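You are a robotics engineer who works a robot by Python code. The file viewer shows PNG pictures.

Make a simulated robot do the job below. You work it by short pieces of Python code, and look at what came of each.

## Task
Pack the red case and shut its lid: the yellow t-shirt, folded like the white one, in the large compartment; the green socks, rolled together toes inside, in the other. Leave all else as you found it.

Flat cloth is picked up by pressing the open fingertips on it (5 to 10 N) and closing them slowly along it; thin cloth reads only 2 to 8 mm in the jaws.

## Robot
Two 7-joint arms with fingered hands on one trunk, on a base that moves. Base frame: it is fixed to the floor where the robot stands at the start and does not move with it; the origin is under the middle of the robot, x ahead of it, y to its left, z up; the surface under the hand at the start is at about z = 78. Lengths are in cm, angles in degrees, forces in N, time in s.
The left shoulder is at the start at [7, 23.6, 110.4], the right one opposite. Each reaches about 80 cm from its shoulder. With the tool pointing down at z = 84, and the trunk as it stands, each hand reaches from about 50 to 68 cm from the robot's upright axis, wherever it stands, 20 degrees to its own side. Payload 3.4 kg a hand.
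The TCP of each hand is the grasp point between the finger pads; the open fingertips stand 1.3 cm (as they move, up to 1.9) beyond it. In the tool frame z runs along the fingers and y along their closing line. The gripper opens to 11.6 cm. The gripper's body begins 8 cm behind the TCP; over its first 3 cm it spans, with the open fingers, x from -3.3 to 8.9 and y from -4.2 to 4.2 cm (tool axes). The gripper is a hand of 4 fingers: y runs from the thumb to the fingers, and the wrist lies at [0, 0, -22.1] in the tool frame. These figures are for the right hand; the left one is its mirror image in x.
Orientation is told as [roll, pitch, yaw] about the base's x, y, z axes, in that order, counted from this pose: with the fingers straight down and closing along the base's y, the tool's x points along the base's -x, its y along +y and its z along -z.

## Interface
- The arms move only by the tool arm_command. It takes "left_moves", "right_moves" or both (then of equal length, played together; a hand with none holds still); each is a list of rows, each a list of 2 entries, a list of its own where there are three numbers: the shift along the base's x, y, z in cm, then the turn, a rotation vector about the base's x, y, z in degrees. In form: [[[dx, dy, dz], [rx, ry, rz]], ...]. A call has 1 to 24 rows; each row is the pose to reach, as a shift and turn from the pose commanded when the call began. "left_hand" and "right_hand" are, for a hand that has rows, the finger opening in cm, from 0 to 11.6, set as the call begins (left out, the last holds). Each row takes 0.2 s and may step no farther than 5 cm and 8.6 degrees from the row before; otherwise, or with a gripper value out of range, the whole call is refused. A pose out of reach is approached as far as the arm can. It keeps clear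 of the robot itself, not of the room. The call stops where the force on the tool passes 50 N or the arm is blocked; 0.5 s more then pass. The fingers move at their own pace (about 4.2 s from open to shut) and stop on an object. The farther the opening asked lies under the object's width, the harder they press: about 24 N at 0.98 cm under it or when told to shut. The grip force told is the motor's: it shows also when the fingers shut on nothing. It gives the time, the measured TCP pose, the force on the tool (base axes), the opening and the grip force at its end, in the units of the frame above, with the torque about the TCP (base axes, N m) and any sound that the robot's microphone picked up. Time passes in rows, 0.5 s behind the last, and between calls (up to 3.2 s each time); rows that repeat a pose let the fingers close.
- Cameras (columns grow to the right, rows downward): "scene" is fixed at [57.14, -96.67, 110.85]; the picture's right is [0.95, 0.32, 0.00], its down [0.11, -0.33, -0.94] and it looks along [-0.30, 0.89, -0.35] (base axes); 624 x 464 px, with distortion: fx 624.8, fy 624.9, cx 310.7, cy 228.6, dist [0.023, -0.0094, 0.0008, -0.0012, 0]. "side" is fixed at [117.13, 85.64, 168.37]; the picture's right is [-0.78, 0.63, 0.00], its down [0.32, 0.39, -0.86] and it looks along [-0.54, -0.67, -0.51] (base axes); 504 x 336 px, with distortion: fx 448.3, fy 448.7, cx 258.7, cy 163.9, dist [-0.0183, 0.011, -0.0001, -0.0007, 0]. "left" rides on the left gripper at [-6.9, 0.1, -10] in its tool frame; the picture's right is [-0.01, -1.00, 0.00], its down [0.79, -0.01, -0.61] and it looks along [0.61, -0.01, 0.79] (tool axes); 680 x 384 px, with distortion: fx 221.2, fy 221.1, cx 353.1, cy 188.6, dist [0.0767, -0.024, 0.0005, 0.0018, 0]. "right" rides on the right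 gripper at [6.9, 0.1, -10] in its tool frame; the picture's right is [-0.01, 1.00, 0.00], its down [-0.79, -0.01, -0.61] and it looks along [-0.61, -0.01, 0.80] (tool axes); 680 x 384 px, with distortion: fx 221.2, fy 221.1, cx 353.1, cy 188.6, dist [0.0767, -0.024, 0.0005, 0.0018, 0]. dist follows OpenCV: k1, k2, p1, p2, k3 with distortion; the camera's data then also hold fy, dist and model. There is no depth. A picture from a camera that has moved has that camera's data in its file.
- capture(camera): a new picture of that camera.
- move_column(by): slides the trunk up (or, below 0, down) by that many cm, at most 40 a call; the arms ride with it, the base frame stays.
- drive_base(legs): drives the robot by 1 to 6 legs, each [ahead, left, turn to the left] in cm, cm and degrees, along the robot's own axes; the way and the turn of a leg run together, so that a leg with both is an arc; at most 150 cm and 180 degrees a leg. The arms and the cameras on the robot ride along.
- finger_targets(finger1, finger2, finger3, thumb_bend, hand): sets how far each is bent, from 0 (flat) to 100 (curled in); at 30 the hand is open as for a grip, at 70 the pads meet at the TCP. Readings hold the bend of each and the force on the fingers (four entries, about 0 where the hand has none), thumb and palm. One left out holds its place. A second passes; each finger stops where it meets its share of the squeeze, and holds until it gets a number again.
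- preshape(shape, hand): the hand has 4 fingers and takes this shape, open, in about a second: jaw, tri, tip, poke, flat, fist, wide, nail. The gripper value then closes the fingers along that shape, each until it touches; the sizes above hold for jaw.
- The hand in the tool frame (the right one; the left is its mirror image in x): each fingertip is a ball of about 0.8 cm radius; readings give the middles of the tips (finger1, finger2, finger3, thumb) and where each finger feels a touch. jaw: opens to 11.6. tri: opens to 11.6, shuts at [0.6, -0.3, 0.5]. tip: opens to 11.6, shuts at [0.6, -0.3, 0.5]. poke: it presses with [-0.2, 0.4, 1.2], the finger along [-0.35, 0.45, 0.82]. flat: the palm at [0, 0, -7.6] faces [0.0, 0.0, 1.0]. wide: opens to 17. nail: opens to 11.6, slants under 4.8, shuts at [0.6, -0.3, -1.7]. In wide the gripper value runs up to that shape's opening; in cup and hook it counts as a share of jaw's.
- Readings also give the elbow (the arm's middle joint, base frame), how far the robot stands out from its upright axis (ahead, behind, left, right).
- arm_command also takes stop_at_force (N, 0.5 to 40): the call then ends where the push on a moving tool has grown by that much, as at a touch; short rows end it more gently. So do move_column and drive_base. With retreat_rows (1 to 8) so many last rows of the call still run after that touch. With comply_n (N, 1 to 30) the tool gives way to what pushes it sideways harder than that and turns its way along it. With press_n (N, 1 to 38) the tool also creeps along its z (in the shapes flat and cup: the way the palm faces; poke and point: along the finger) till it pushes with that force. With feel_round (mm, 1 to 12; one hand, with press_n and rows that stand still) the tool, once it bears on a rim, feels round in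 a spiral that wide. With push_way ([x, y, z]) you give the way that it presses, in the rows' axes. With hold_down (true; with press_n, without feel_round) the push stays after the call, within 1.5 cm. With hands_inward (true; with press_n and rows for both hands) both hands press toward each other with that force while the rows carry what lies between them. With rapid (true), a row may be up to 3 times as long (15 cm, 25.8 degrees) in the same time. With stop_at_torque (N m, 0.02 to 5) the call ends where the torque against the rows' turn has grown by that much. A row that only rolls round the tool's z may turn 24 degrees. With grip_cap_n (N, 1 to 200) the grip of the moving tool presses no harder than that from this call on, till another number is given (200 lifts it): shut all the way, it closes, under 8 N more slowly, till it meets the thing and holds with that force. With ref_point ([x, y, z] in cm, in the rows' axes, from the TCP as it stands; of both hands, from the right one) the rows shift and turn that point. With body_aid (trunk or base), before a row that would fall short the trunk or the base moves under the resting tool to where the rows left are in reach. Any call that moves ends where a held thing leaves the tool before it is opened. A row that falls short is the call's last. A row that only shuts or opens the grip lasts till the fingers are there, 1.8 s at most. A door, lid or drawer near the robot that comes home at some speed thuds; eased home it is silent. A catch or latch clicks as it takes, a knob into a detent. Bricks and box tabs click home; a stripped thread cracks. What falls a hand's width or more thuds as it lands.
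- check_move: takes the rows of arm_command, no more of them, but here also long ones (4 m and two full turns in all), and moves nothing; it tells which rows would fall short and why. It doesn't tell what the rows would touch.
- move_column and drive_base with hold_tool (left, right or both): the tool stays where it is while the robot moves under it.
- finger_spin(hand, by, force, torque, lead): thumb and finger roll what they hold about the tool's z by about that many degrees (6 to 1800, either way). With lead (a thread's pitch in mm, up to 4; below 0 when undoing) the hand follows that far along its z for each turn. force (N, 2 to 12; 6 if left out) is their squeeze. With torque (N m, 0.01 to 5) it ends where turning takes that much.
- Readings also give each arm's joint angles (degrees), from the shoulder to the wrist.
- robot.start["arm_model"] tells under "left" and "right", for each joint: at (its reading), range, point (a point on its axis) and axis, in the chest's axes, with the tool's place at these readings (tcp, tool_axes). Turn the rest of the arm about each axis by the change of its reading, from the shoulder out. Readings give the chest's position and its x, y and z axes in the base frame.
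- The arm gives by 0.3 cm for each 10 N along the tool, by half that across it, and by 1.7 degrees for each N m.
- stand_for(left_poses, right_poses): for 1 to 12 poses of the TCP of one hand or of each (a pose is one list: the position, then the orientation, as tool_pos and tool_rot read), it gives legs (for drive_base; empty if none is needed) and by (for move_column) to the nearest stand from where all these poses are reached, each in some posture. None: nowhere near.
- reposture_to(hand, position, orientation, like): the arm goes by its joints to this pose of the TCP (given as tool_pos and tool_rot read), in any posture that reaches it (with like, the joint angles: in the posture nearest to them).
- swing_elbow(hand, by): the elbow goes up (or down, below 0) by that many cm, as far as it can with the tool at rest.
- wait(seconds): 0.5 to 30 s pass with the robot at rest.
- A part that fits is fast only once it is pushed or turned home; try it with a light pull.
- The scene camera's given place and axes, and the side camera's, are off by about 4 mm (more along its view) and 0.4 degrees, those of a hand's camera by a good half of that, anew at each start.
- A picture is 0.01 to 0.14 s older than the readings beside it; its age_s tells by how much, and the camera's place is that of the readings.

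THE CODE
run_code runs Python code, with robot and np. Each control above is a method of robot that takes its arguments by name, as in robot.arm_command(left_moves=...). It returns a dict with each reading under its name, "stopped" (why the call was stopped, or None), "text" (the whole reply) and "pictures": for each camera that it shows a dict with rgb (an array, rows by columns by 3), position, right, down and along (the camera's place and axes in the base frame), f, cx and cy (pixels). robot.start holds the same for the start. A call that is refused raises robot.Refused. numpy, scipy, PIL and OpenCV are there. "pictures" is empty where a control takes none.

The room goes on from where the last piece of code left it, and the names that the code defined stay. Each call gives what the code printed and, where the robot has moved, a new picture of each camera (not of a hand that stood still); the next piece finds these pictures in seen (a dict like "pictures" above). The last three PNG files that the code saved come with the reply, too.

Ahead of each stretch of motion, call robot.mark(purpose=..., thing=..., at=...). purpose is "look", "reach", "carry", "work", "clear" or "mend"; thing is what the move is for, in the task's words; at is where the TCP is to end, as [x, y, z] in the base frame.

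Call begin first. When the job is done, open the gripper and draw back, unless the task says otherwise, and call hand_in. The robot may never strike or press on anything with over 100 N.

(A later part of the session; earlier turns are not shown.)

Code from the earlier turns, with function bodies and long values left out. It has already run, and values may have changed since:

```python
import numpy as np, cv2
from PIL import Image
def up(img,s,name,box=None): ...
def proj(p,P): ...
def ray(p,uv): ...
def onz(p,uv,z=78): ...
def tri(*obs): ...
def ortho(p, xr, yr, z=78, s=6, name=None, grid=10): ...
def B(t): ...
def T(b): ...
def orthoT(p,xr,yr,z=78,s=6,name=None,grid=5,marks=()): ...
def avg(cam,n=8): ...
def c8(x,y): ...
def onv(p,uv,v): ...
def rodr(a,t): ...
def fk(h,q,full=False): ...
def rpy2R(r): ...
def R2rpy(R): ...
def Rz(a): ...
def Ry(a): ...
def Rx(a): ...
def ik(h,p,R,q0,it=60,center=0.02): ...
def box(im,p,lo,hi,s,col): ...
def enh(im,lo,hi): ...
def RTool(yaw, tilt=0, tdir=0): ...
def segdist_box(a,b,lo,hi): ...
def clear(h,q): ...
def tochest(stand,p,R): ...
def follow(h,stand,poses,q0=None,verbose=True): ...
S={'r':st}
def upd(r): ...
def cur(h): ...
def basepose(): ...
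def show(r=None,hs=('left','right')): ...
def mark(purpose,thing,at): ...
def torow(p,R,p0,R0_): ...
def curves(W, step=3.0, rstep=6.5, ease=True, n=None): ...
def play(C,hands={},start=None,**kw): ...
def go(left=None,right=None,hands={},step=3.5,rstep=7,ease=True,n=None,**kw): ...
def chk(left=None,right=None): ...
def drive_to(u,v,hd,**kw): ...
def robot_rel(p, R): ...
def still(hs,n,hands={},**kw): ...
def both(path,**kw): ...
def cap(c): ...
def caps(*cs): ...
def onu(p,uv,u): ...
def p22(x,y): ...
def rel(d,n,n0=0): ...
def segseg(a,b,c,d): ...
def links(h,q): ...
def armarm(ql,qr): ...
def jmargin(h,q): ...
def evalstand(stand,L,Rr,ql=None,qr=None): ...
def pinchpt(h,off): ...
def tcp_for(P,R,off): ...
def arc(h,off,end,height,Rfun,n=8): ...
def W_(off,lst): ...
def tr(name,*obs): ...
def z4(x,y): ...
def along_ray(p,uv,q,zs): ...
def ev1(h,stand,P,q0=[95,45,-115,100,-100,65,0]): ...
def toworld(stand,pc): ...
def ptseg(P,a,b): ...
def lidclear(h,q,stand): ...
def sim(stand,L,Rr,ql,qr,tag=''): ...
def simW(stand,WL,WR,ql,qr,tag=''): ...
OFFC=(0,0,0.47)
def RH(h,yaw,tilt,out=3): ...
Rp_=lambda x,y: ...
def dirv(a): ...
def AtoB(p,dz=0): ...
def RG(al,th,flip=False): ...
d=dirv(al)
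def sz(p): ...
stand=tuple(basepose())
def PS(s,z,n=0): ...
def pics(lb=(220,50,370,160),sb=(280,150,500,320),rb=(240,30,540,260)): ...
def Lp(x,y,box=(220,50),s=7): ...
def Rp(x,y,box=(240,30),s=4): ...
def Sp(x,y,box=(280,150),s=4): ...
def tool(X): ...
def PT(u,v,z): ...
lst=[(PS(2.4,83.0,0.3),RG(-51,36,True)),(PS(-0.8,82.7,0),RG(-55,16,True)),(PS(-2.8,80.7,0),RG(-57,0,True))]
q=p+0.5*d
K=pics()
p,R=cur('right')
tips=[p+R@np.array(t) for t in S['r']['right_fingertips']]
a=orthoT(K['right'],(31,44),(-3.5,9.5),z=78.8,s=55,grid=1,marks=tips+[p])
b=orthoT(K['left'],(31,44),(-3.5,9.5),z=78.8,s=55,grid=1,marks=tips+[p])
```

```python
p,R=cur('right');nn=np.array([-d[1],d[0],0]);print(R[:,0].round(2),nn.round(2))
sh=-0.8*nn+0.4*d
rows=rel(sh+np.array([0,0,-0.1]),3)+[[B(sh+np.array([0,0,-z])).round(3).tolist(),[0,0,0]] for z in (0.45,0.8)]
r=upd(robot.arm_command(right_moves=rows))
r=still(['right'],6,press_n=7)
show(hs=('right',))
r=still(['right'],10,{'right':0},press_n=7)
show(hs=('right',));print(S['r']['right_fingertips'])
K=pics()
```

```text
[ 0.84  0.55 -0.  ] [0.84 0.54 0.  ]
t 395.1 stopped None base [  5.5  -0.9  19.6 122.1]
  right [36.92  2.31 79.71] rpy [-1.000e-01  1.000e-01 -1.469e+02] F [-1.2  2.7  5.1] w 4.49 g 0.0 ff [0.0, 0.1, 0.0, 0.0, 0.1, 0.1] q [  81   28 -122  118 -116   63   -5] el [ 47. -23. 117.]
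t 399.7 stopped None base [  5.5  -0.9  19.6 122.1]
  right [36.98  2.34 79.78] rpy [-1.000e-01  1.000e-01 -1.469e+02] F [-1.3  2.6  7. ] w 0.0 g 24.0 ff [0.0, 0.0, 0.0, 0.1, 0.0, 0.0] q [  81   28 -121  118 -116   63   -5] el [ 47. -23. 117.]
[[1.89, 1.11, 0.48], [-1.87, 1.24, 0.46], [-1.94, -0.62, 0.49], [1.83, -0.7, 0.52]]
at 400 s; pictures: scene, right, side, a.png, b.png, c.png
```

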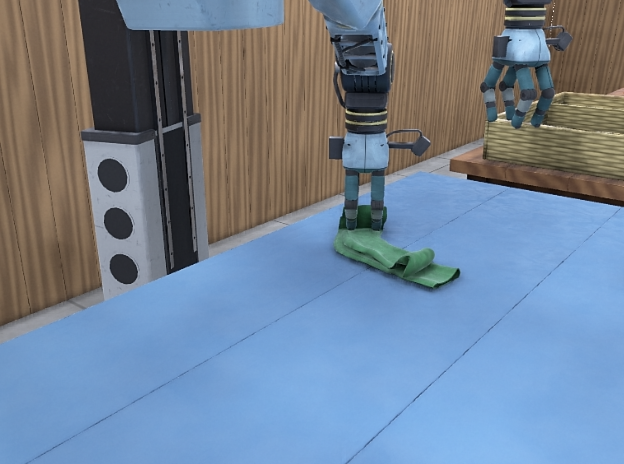

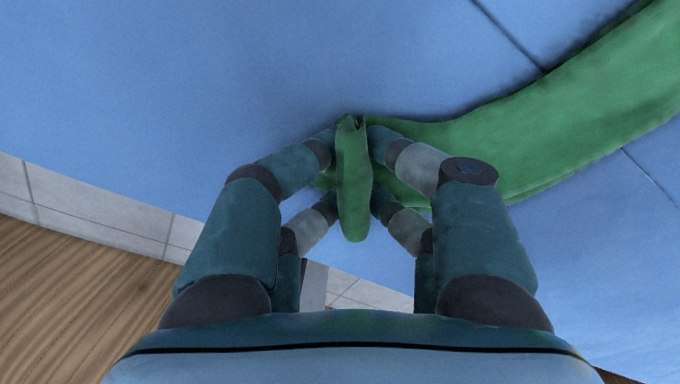

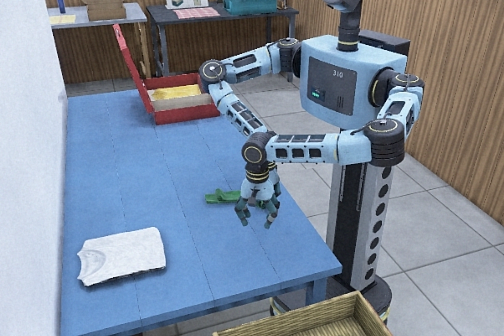

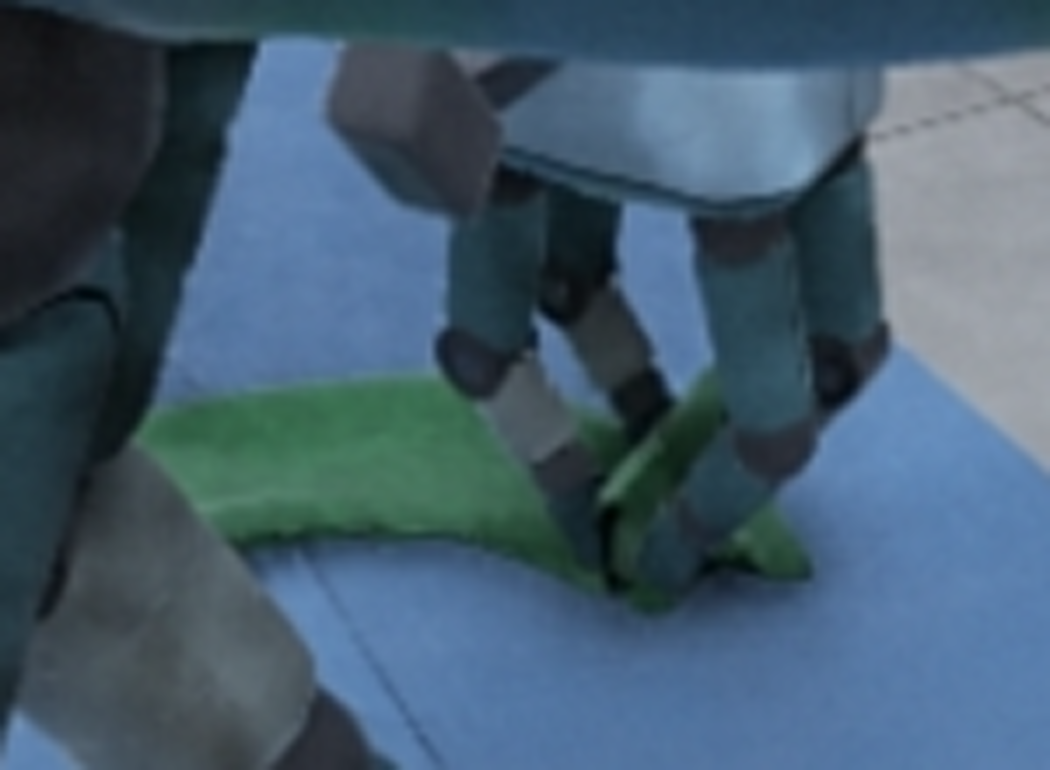

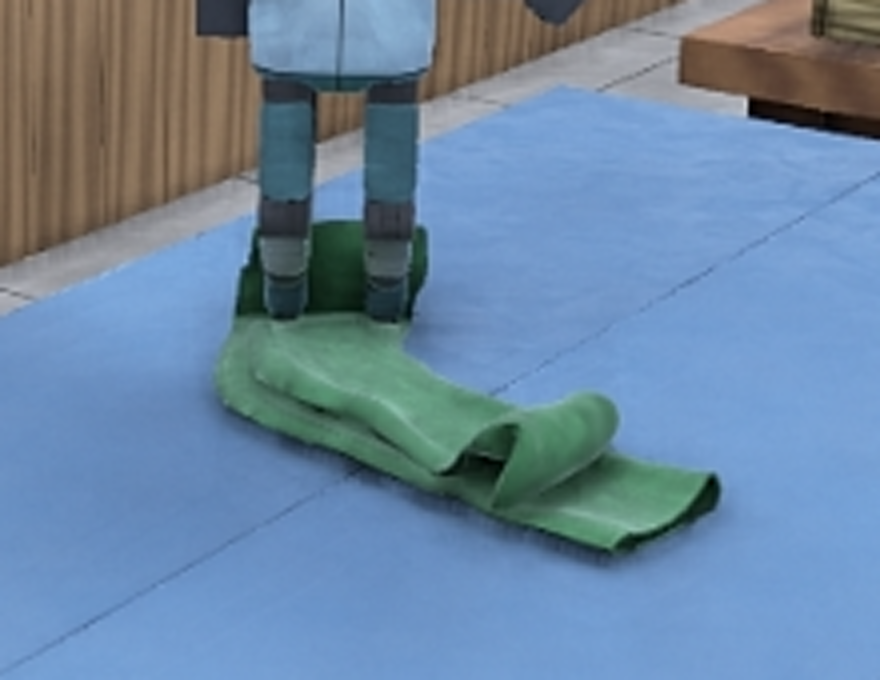

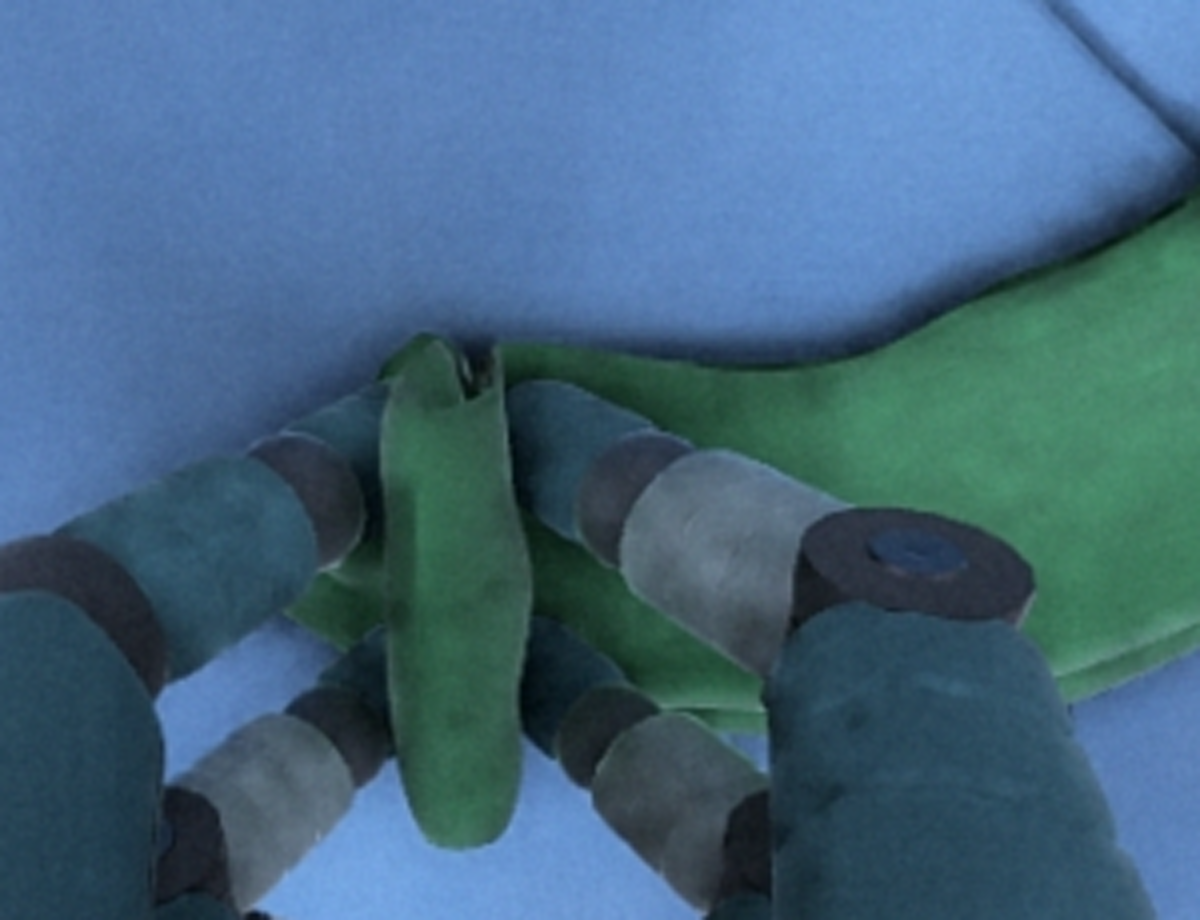

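```python
def RGs(al_,th,ph=0): return rodr(dirv(al_),np.radians(ph))@RG(al_,th,True)
lst=[(PT(37.6,1.4,83),RGs(-57,8,-2)),(PT(40.0,-1.6,88),RGs(-57,20,-8)),(PT(42.0,-3.0,93),RGs(-57,26,-14))]
W=W_(OFFC,lst)
mark('work','green socks',W[-1][0])
r=go(right=W,step=1.6,rstep=5)
show(hs=('right',))
K=pics(lb=(180,20,370,160),sb=(280,120,500,320),rb=(190,30,540,300))
```

```text
t 403.2 stopped None base [  5.5  -0.9  19.6 122.1]
  right [42.12 -3.12 93.24] rpy [ -25.8  -14.1 -147.1] F [0.1 2.6 0.6] w 0.0 g 24.0 ff [0.0, 0.0, 0.1, 0.0, 0.0, 0.2] q [  90   60 -108  118  -68   67  -52] el [ 42. -37. 121.]
at 403 s; pictures: scene, right, side, a.png, b.png, c.png
```

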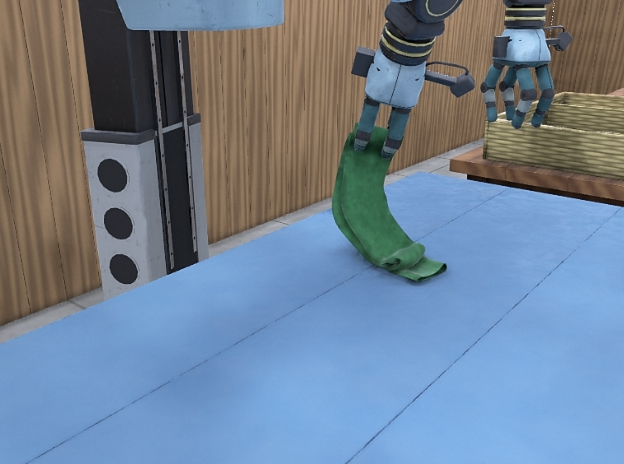

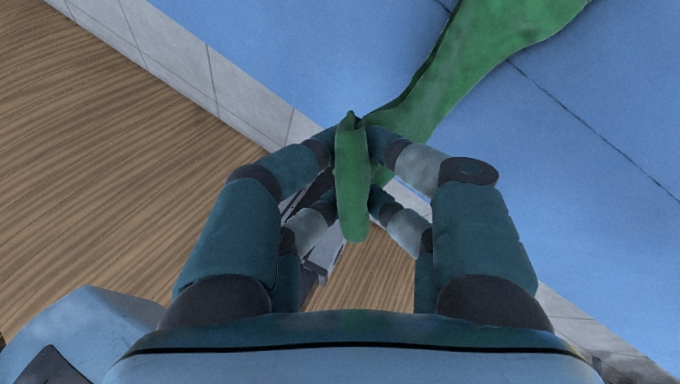

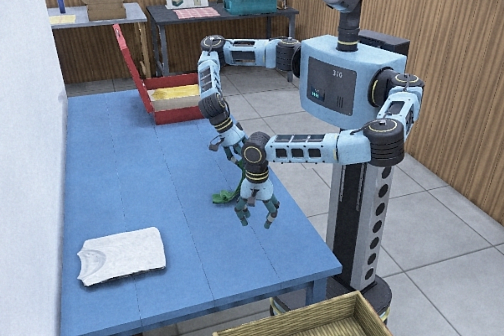

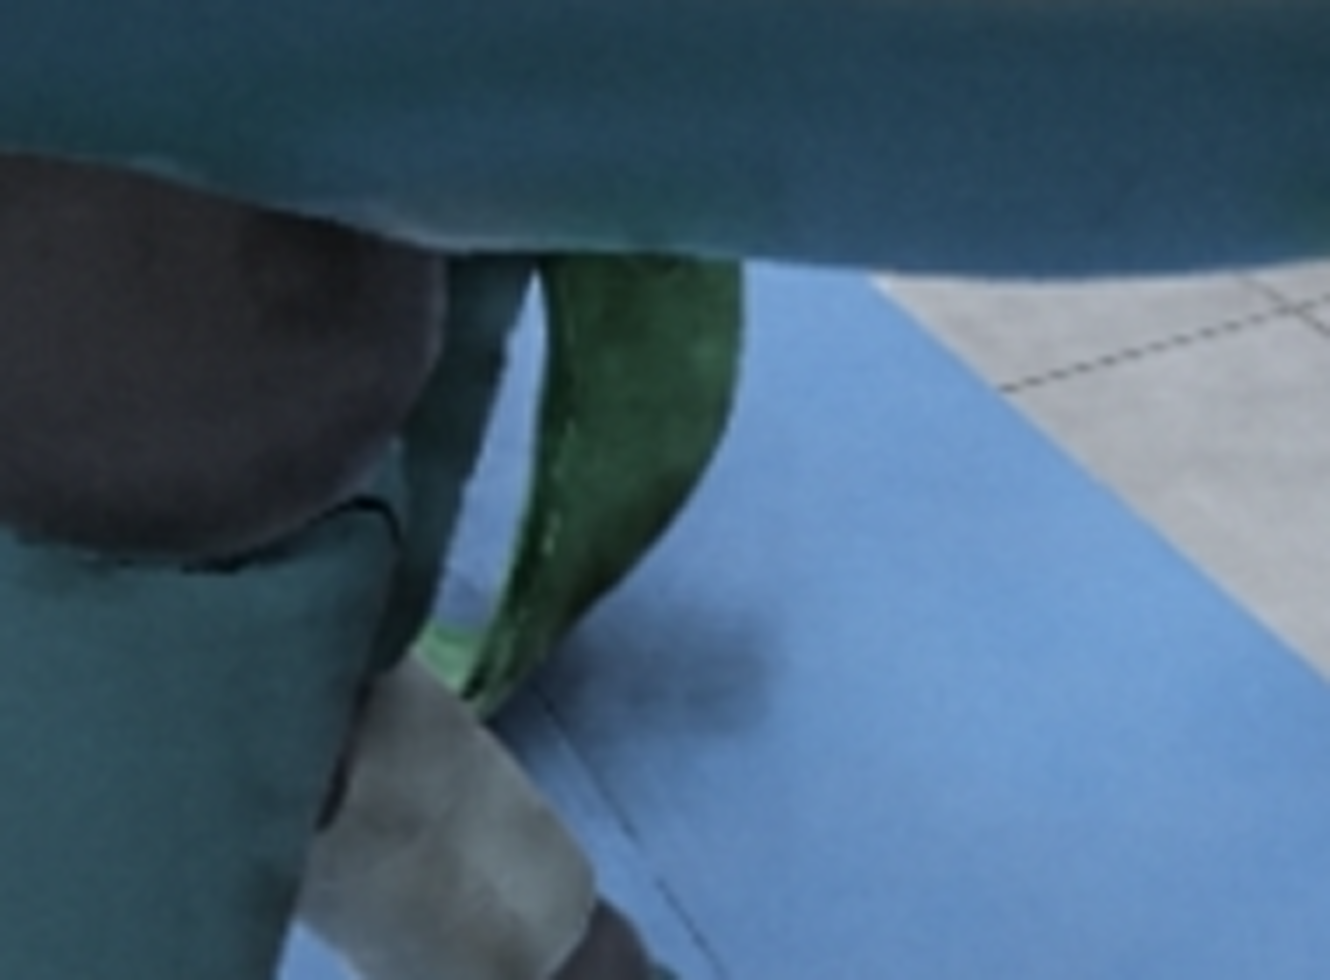

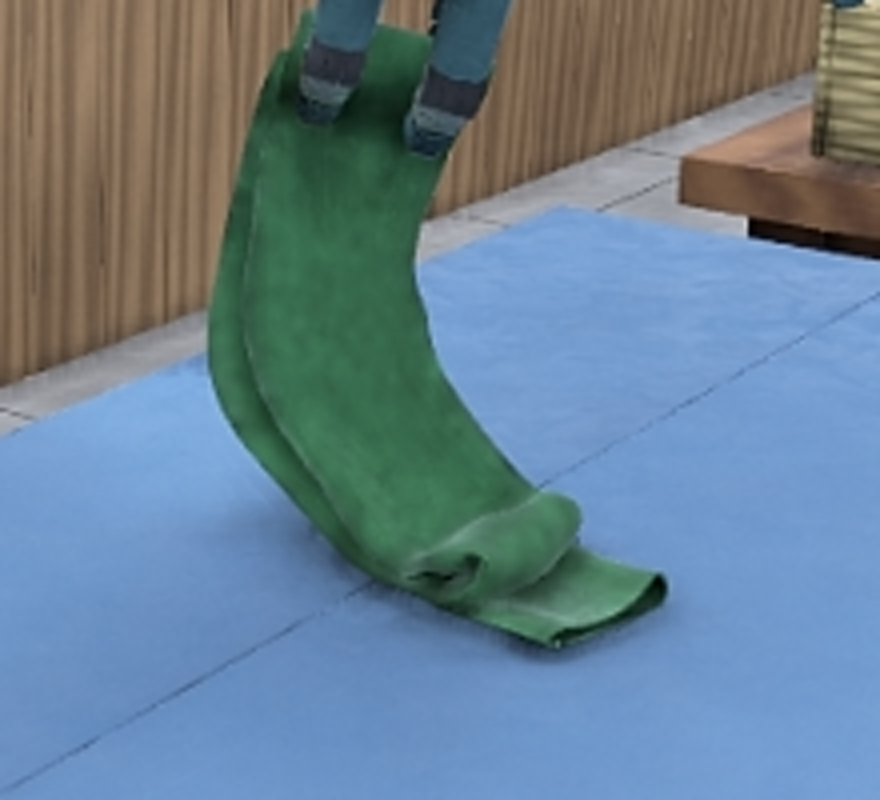

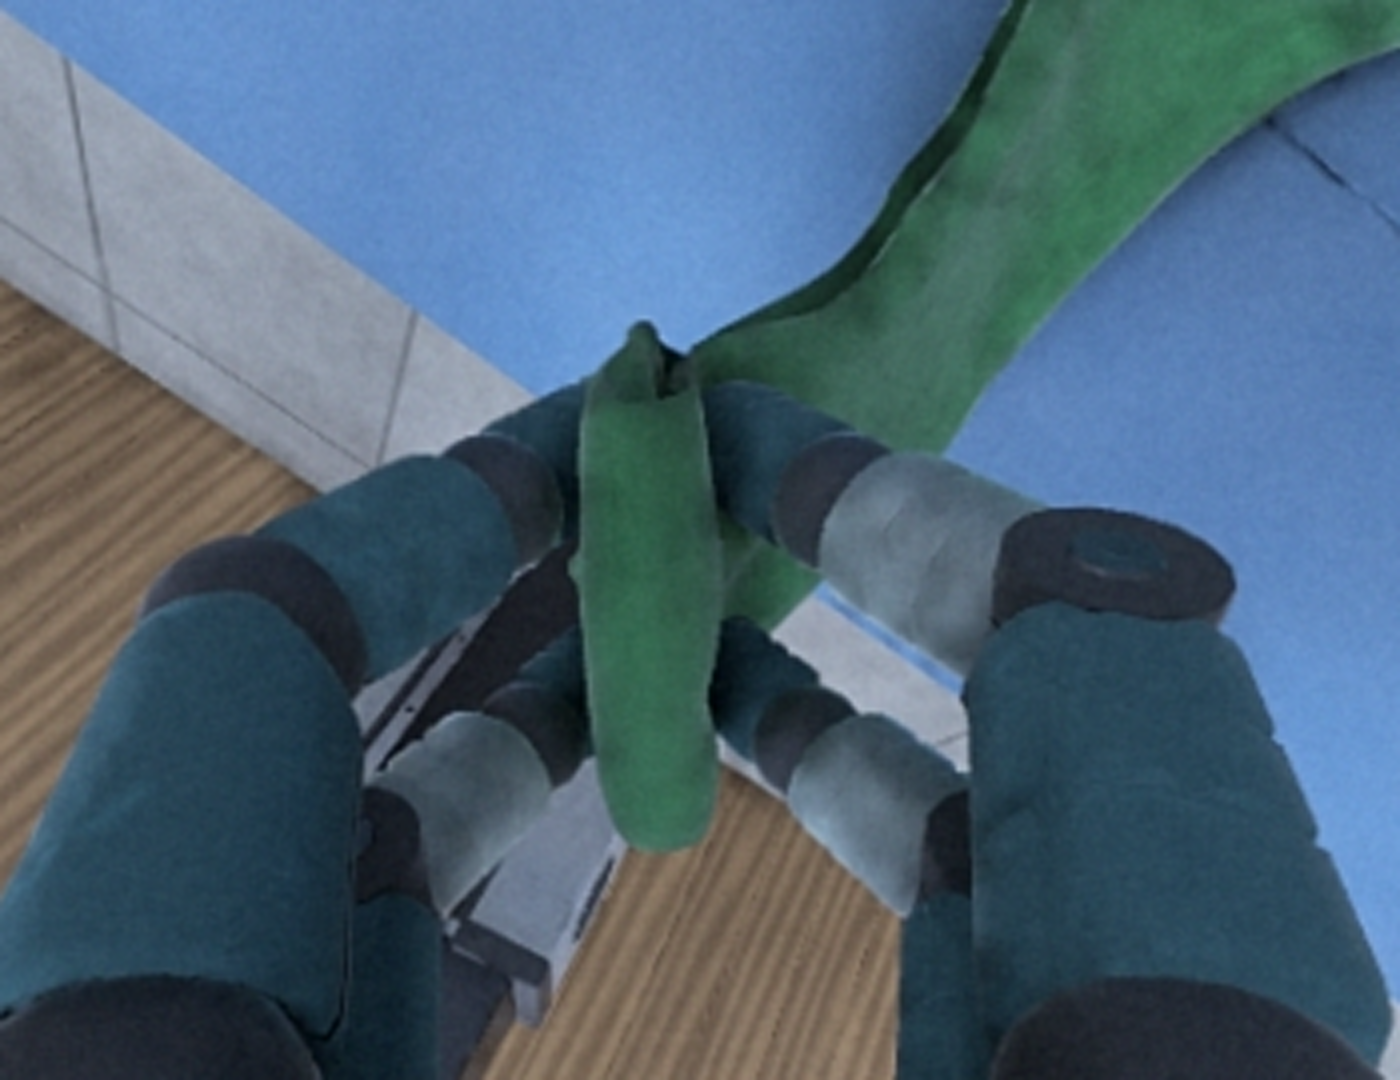

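```python
lst=[(PT(44,-3.0,99),RGs(-60,26,-18)),(PT(45.5,-2.0,106),RGs(-63,26,-20))]
W=W_(OFFC,lst)
mark('work','green socks',W[-1][0])
r=go(right=W,step=1.8,rstep=5)
show(hs=('right',))
K=caps('scene','side','left','right')
up(K['scene']['rgb'],4,'b.png',(290,60,500,310))
up(K['side']['rgb'],7,'a.png',(170,90,300,230))
up(K['right']['rgb'],2,'c.png')
```

```text
t 405.9 stopped None base [  5.5  -0.9  19.6 122. ]
  right [ 45.8   -2.13 106.37] rpy [ -26.1  -20.1 -152.8] F [-0.   3.3  0.1] w 0.0 g 23.9 ff [0.0, 0.0, 0.0, 0.0, 0.0, 0.0] q [102  57 -99 108 -51  85 -44] el [ 43. -35. 125.]
at 406 s; pictures: scene, right, side, b.png, a.png, c.png
```

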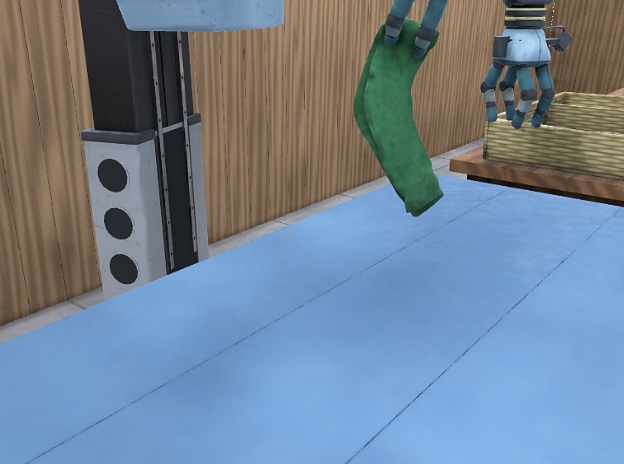

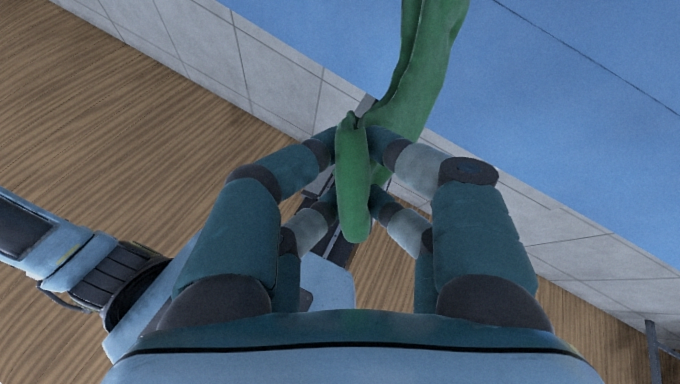

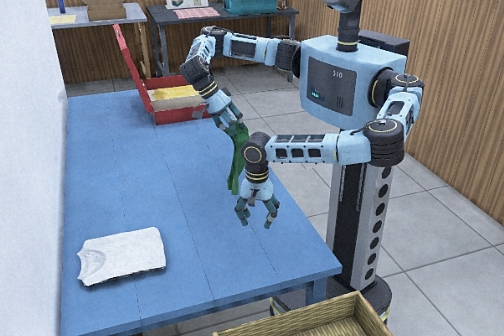

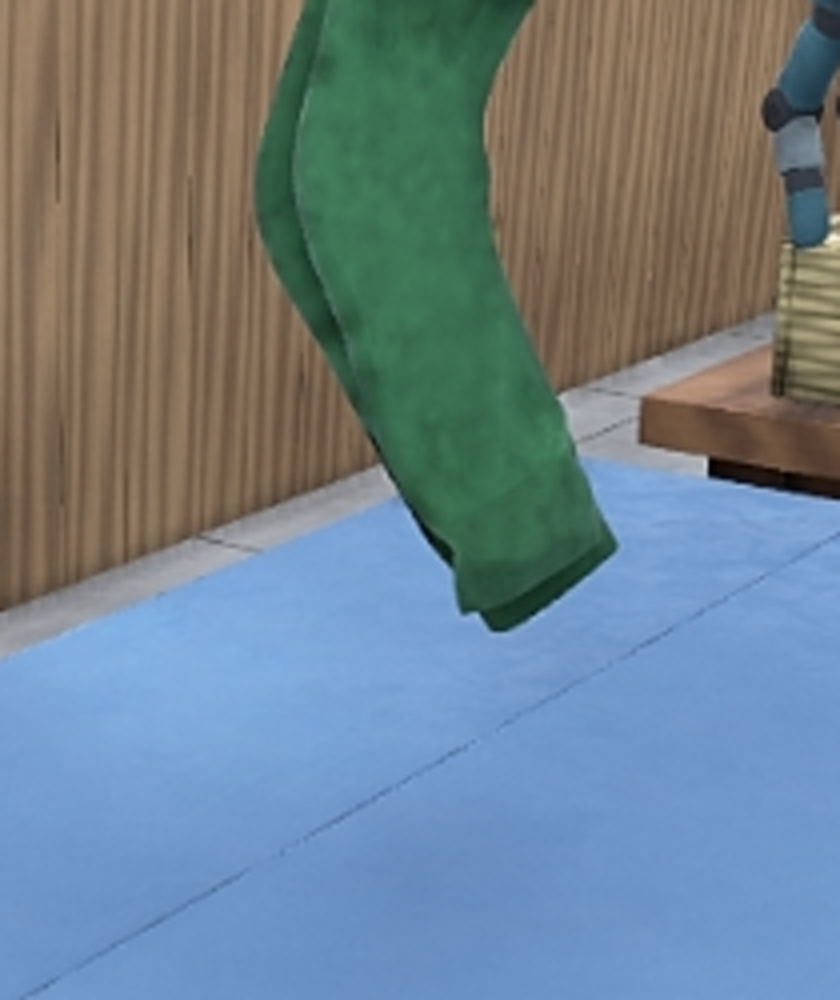

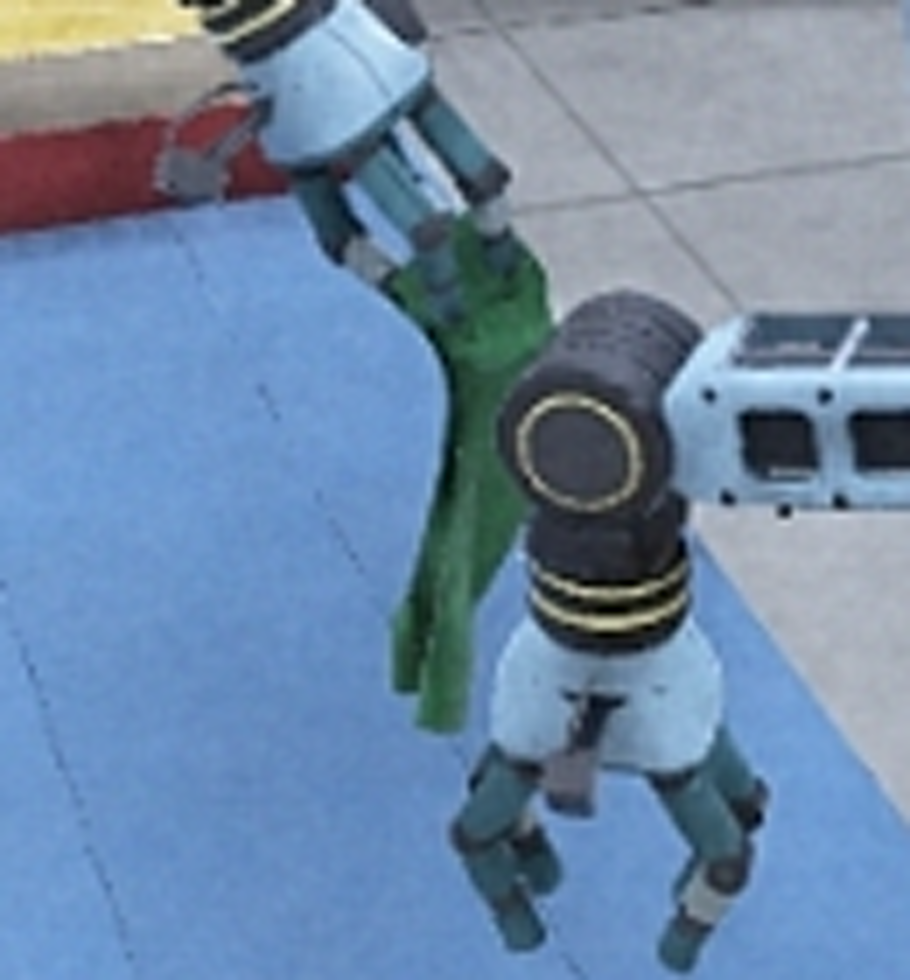

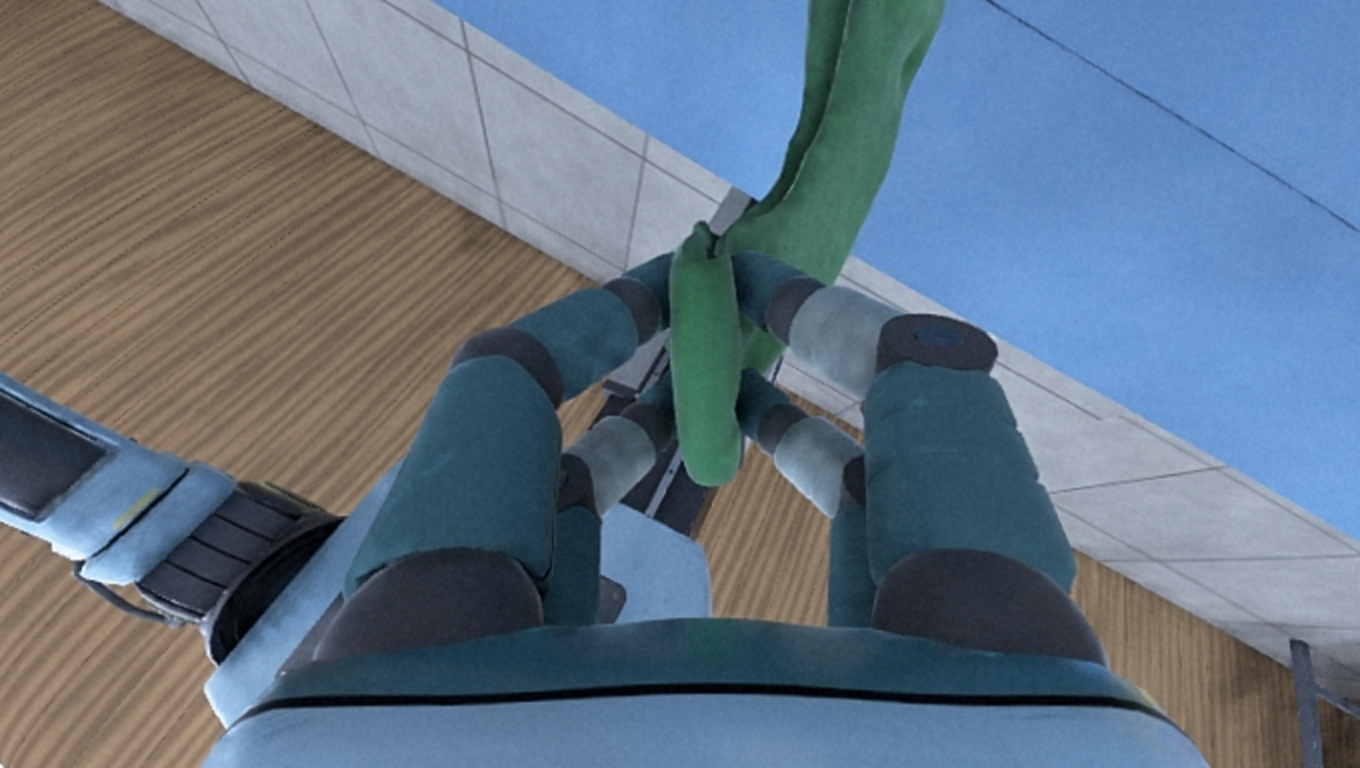

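```python
sb=(290,60);
def Dp(x,y): return (170+x/7,90+y/7)
tr('B cuff inner',(K['scene'],Sp(617,548,sb)),(K['side'],Dp(440,700)))
tr('B cuff outer',(K['scene'],Sp(498,630,sb)),(K['side'],Dp(462,728)))
tr('A cuff outer',(K['scene'],Sp(463,612,sb)),(K['side'],Dp(410,690)))
tr('A cuff inner',(K['scene'],Sp(612,538,sb)),(K['side'],Dp(395,630)))
qr=np.array(S['r']['right_joint angles'],float)
plan=[(PT(45.0,-6.5,103),RGs(-66,26,-20)),(PT(46.5,-12,99.5),RGs(-68,28,-18)),(PT(47.5,-19,93.5),RGs(-66,32,-12)),(PT(48,-25.5,87.5),RGs(-60,38,-5)),(PT(49,-31.5,82.5),RGs(-55,42,0))]
plan2=[(PT(47.5,-29,84),RGs(-57,0)),(PT(45,-26,81.3),RGs(-68,-50)),(PT(47,-29,80),RGs(-70,45)),(PT(45,-19,82),RGs(-98,-50)),(PT(45,-22,80),RGs(-100,45)),(PT(47,-11,82),RGs(-100,-50))]
_=follow('right',stand,W_(OFFC,plan+plan2),qr)
```

```text
B cuff inner [49.7  2.  86.2] [1.03, 1.03]
B cuff outer [47.4 -0.6 83. ] [0.36, 0.36]
A cuff outer [48.5 -3.8 84.2] [0.43, 0.43]
A cuff inner [50.9 -1.7 87.9] [1.34, 1.34]
right [ 45.  -7. 103.] q [ 92  68 -93 114 -57  86 -45] err 0.0 clear 19.8 elbowz 123
right [ 47. -12. 100.] q [ 80  78 -86 114 -61  85 -55] err 0.0 clear 21.3 elbowz 121
right [ 48. -19.  94.] q [ 56  88 -73 109 -62  78 -78] err 0.0 clear 25.0 elbowz 121
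right [ 48. -26.  88.] q [  39   90  -69   95  -54   73 -109] err 0.0 clear 29.8 elbowz 121
right [ 49. -32.  83.] q [  13   80  -45   73  -54   81 -131] err 0.0 clear 29.0 elbowz 116
right [ 48. -29.  84.] q [  -4  104  -36  123 -100   49  -71] err 0.0 clear 24.0 elbowz 127
right [ 45. -26.  82.] q [  73   51 -128  120 -136  105   -5] err 0.1 clear 13.3 elbowz 115
right [ 47. -29.  80.] q [  23   86  -70   80  -34   63 -131] err 0.0 clear 29.5 elbowz 118
right [ 45. -19.  82.] q [  79   34 -124   99 -100  102    9] err 0.1 clear 17.9 elbowz 116
right [ 45. -22.  80.] q [  38   96  -97  109  -10   25 -130] err 0.0 clear 27.8 elbowz 122
right [ 47. -11.  82.] q [  79   18 -124   81  -90  101    7] err 0.1 clear 17.9 elbowz 115
at 406 s; pictures: none, as the robot has not moved
```

```python
plan=[(PT(45.0,-5.0,102.6),RGs(-70,26,-20)),(PT(45.4,-10.3,99.5),RGs(-74,28,-18)),(PT(46.2,-17.2,94.0),RGs(-70,31,-12)),(PT(47.2,-24,88.0),RGs(-62,35,-5)),(PT(48.5,-30,82.8),RGs(-56,38,0))]
W=W_(OFFC,plan)
r=chk(right=W)
mark('work','green socks',W[-1][0])
r=go(right=W,step=1.8,rstep=5)
show(hs=('right',))
K=caps('scene','side','left','right')
up(K['scene']['rgb'],4,'b.png',(170,180,450,370))
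up(K['side']['rgb'],7,'a.png',(160,110,290,230))
a=orthoT(K['scene'],(36,58),(-36,-2),z=78.9,s=22,grid=2);b=orthoT(K['side'],(36,58),(-36,-2),z=78.9,s=22,grid=2)
Image.fromarray(np.vstack([a,b])).save('c.png')
```

```text
every row is in reach
right fingertips at the last pose, as now bent (base frame): [[37.7, -44.8, 82.1], [34.0, -45.8, 82.1], [33.6, -44.3, 83.2], [37.2, -43.5, 83.2]]
t 413.3 stopped None base [  5.5  -0.9  19.6 122. ]
  right [ 48.63 -30.25  83.14] rpy [-3.81e+01 -1.00e-01 -1.46e+02] F [0.1 2.3 0.2] w 0.0 g 23.7 ff [0.0, 0.0, 0.1, 0.1, 0.0, 0.0] q [  78   87 -117   84  -47   70 -128] el [ 33. -45. 120.]
at 414 s; pictures: scene, right, side, b.png, a.png, c.png
```

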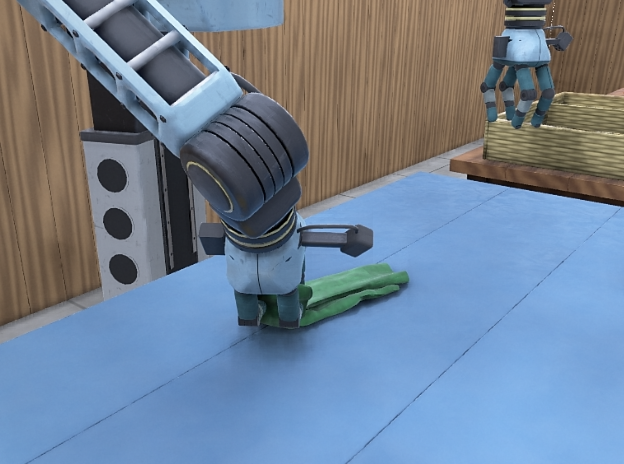

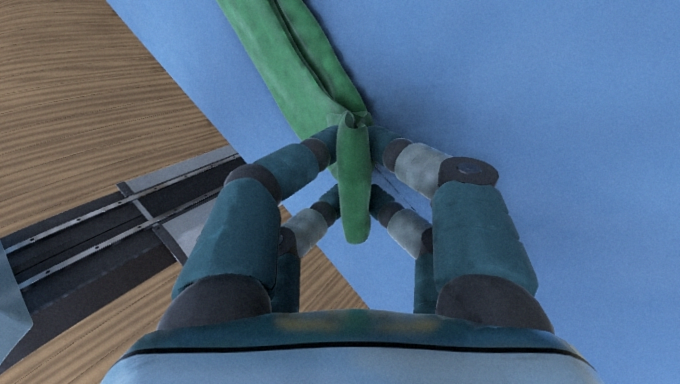

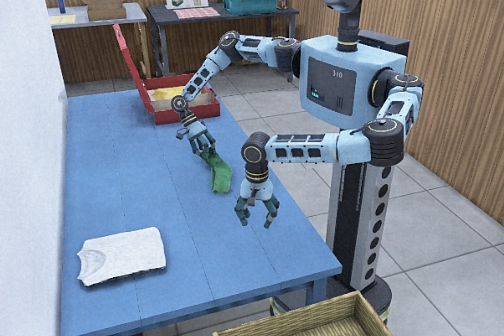

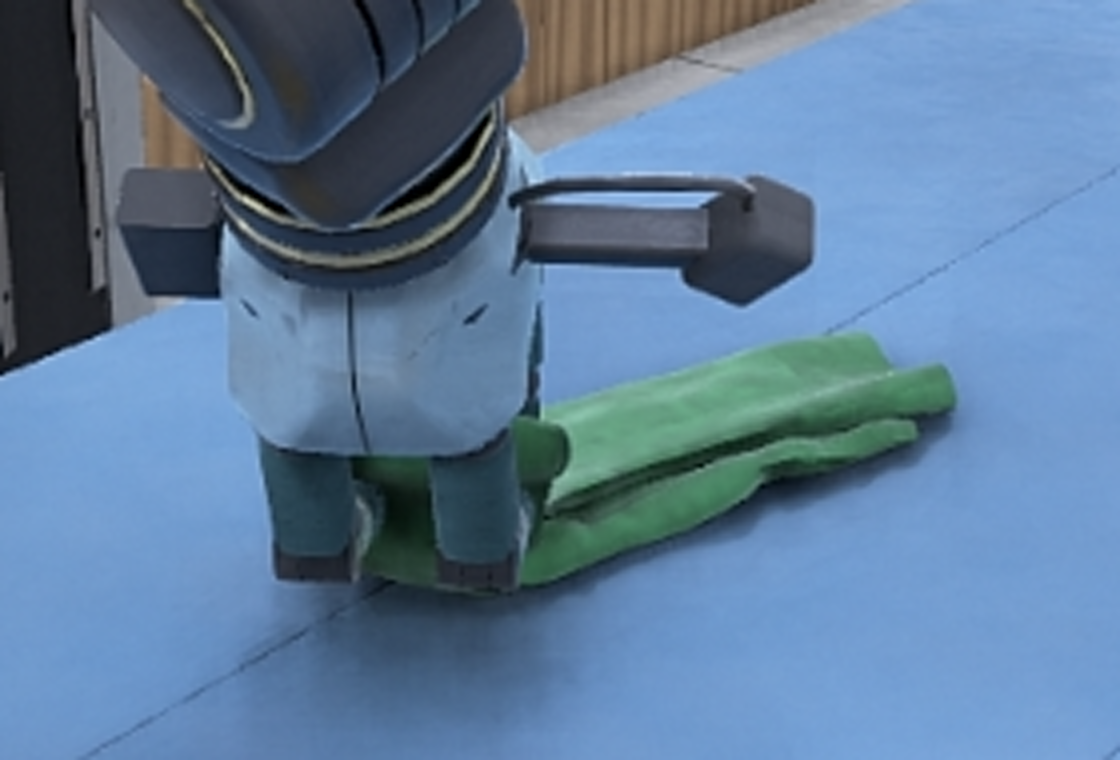

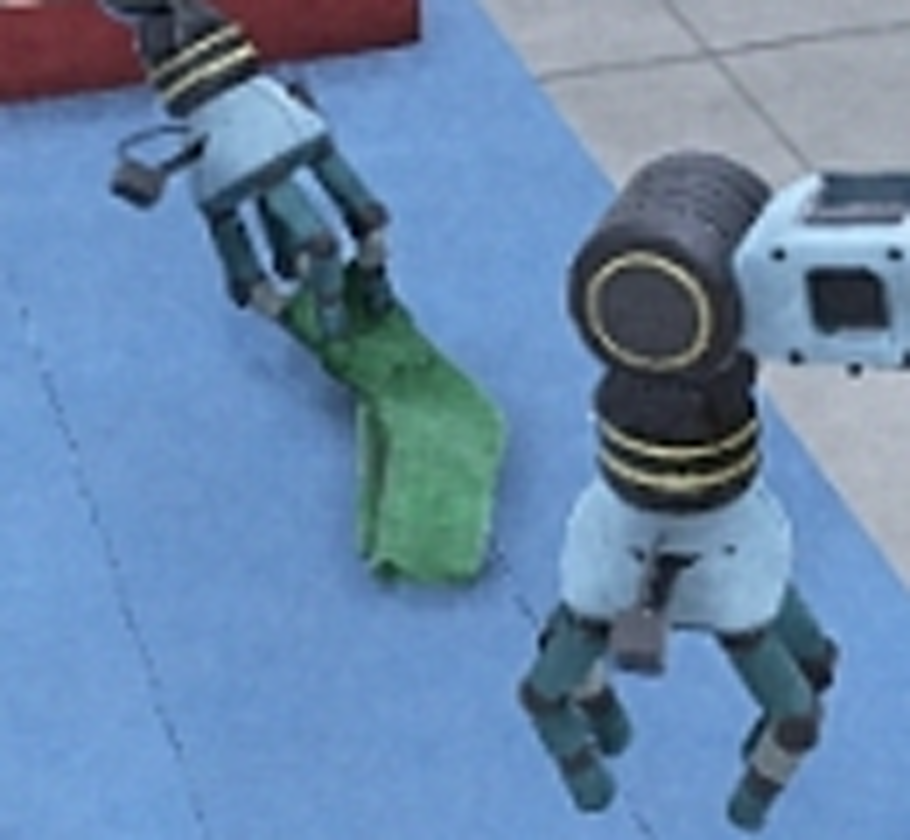

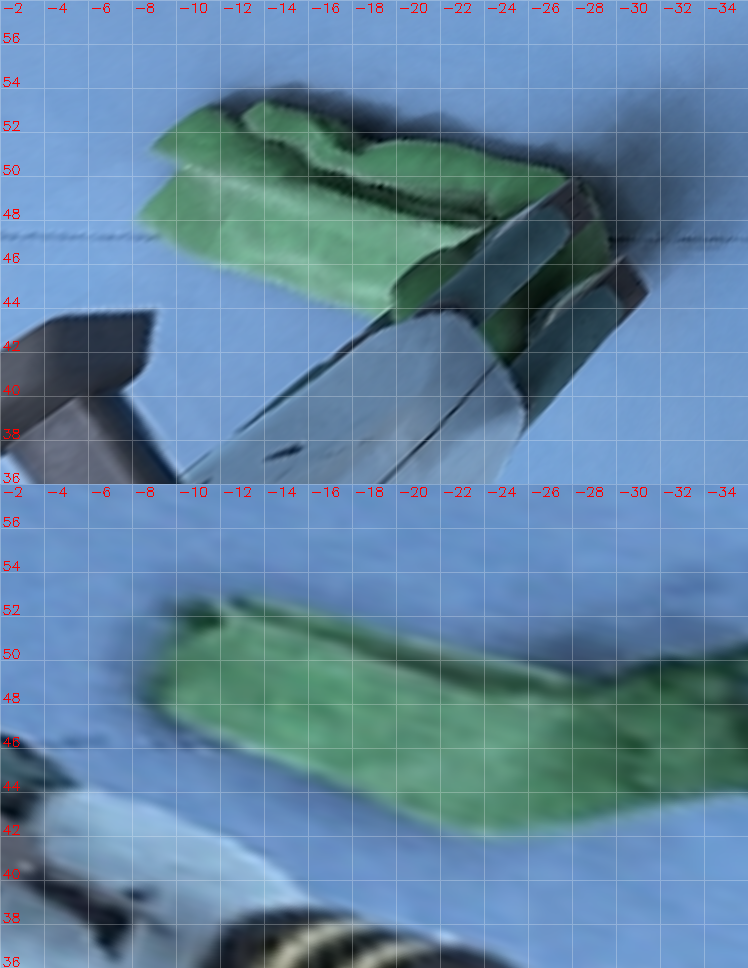

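```python
plan=[(PT(48.1,-29.3,83.3),RGs(-60,10)),(PT(47.4,-27.9,83.1),RGs(-67,-20)),(PT(46.8,-26.4,82.1),RGs(-73,-41)),(PT(46.5,-25.4,81.0),RGs(-76,-47))]
W=W_(OFFC,plan)
r=chk(right=W)
mark('work','green socks',W[-1][0])
r=go(right=W,step=1.0,rstep=6)
show(hs=('right',))
def pics2(sb=(190,200,450,370),db=(170,130,270,220),rb=(240,30,540,270)):
    K=caps('scene','side','left','right')
    up(K['side']['rgb'],9,'a.png',db)
    up(K['scene']['rgb'],5,'b.png',sb)
    up(K['right']['rgb'],4,'c.png',rb)
    return K
K=pics2(rb=(170,20,470,270))
```

```text
every row is in reach
right fingertips at the last pose, as now bent (base frame): [[37.1, -40.4, 81.8], [33.3, -40.1, 81.8], [33.4, -38.9, 80.5], [37.2, -39.2, 80.5]]
t 421.0 stopped None base [  5.5  -0.9  19.6 122. ]
  right [ 46.4  -25.05  81.33] rpy [ 4.670e+01 -1.000e-01 -1.657e+02] F [-1.3  1.6  3.2] w 0.0 g 24.4 ff [0.0, 0.1, 0.0, 0.0, 0.0, 0.0] q [  72   52 -121  116 -130  103   -6] el [ 43. -34. 115.]
at 421 s; pictures: scene, right, side, a.png, b.png, c.png
```

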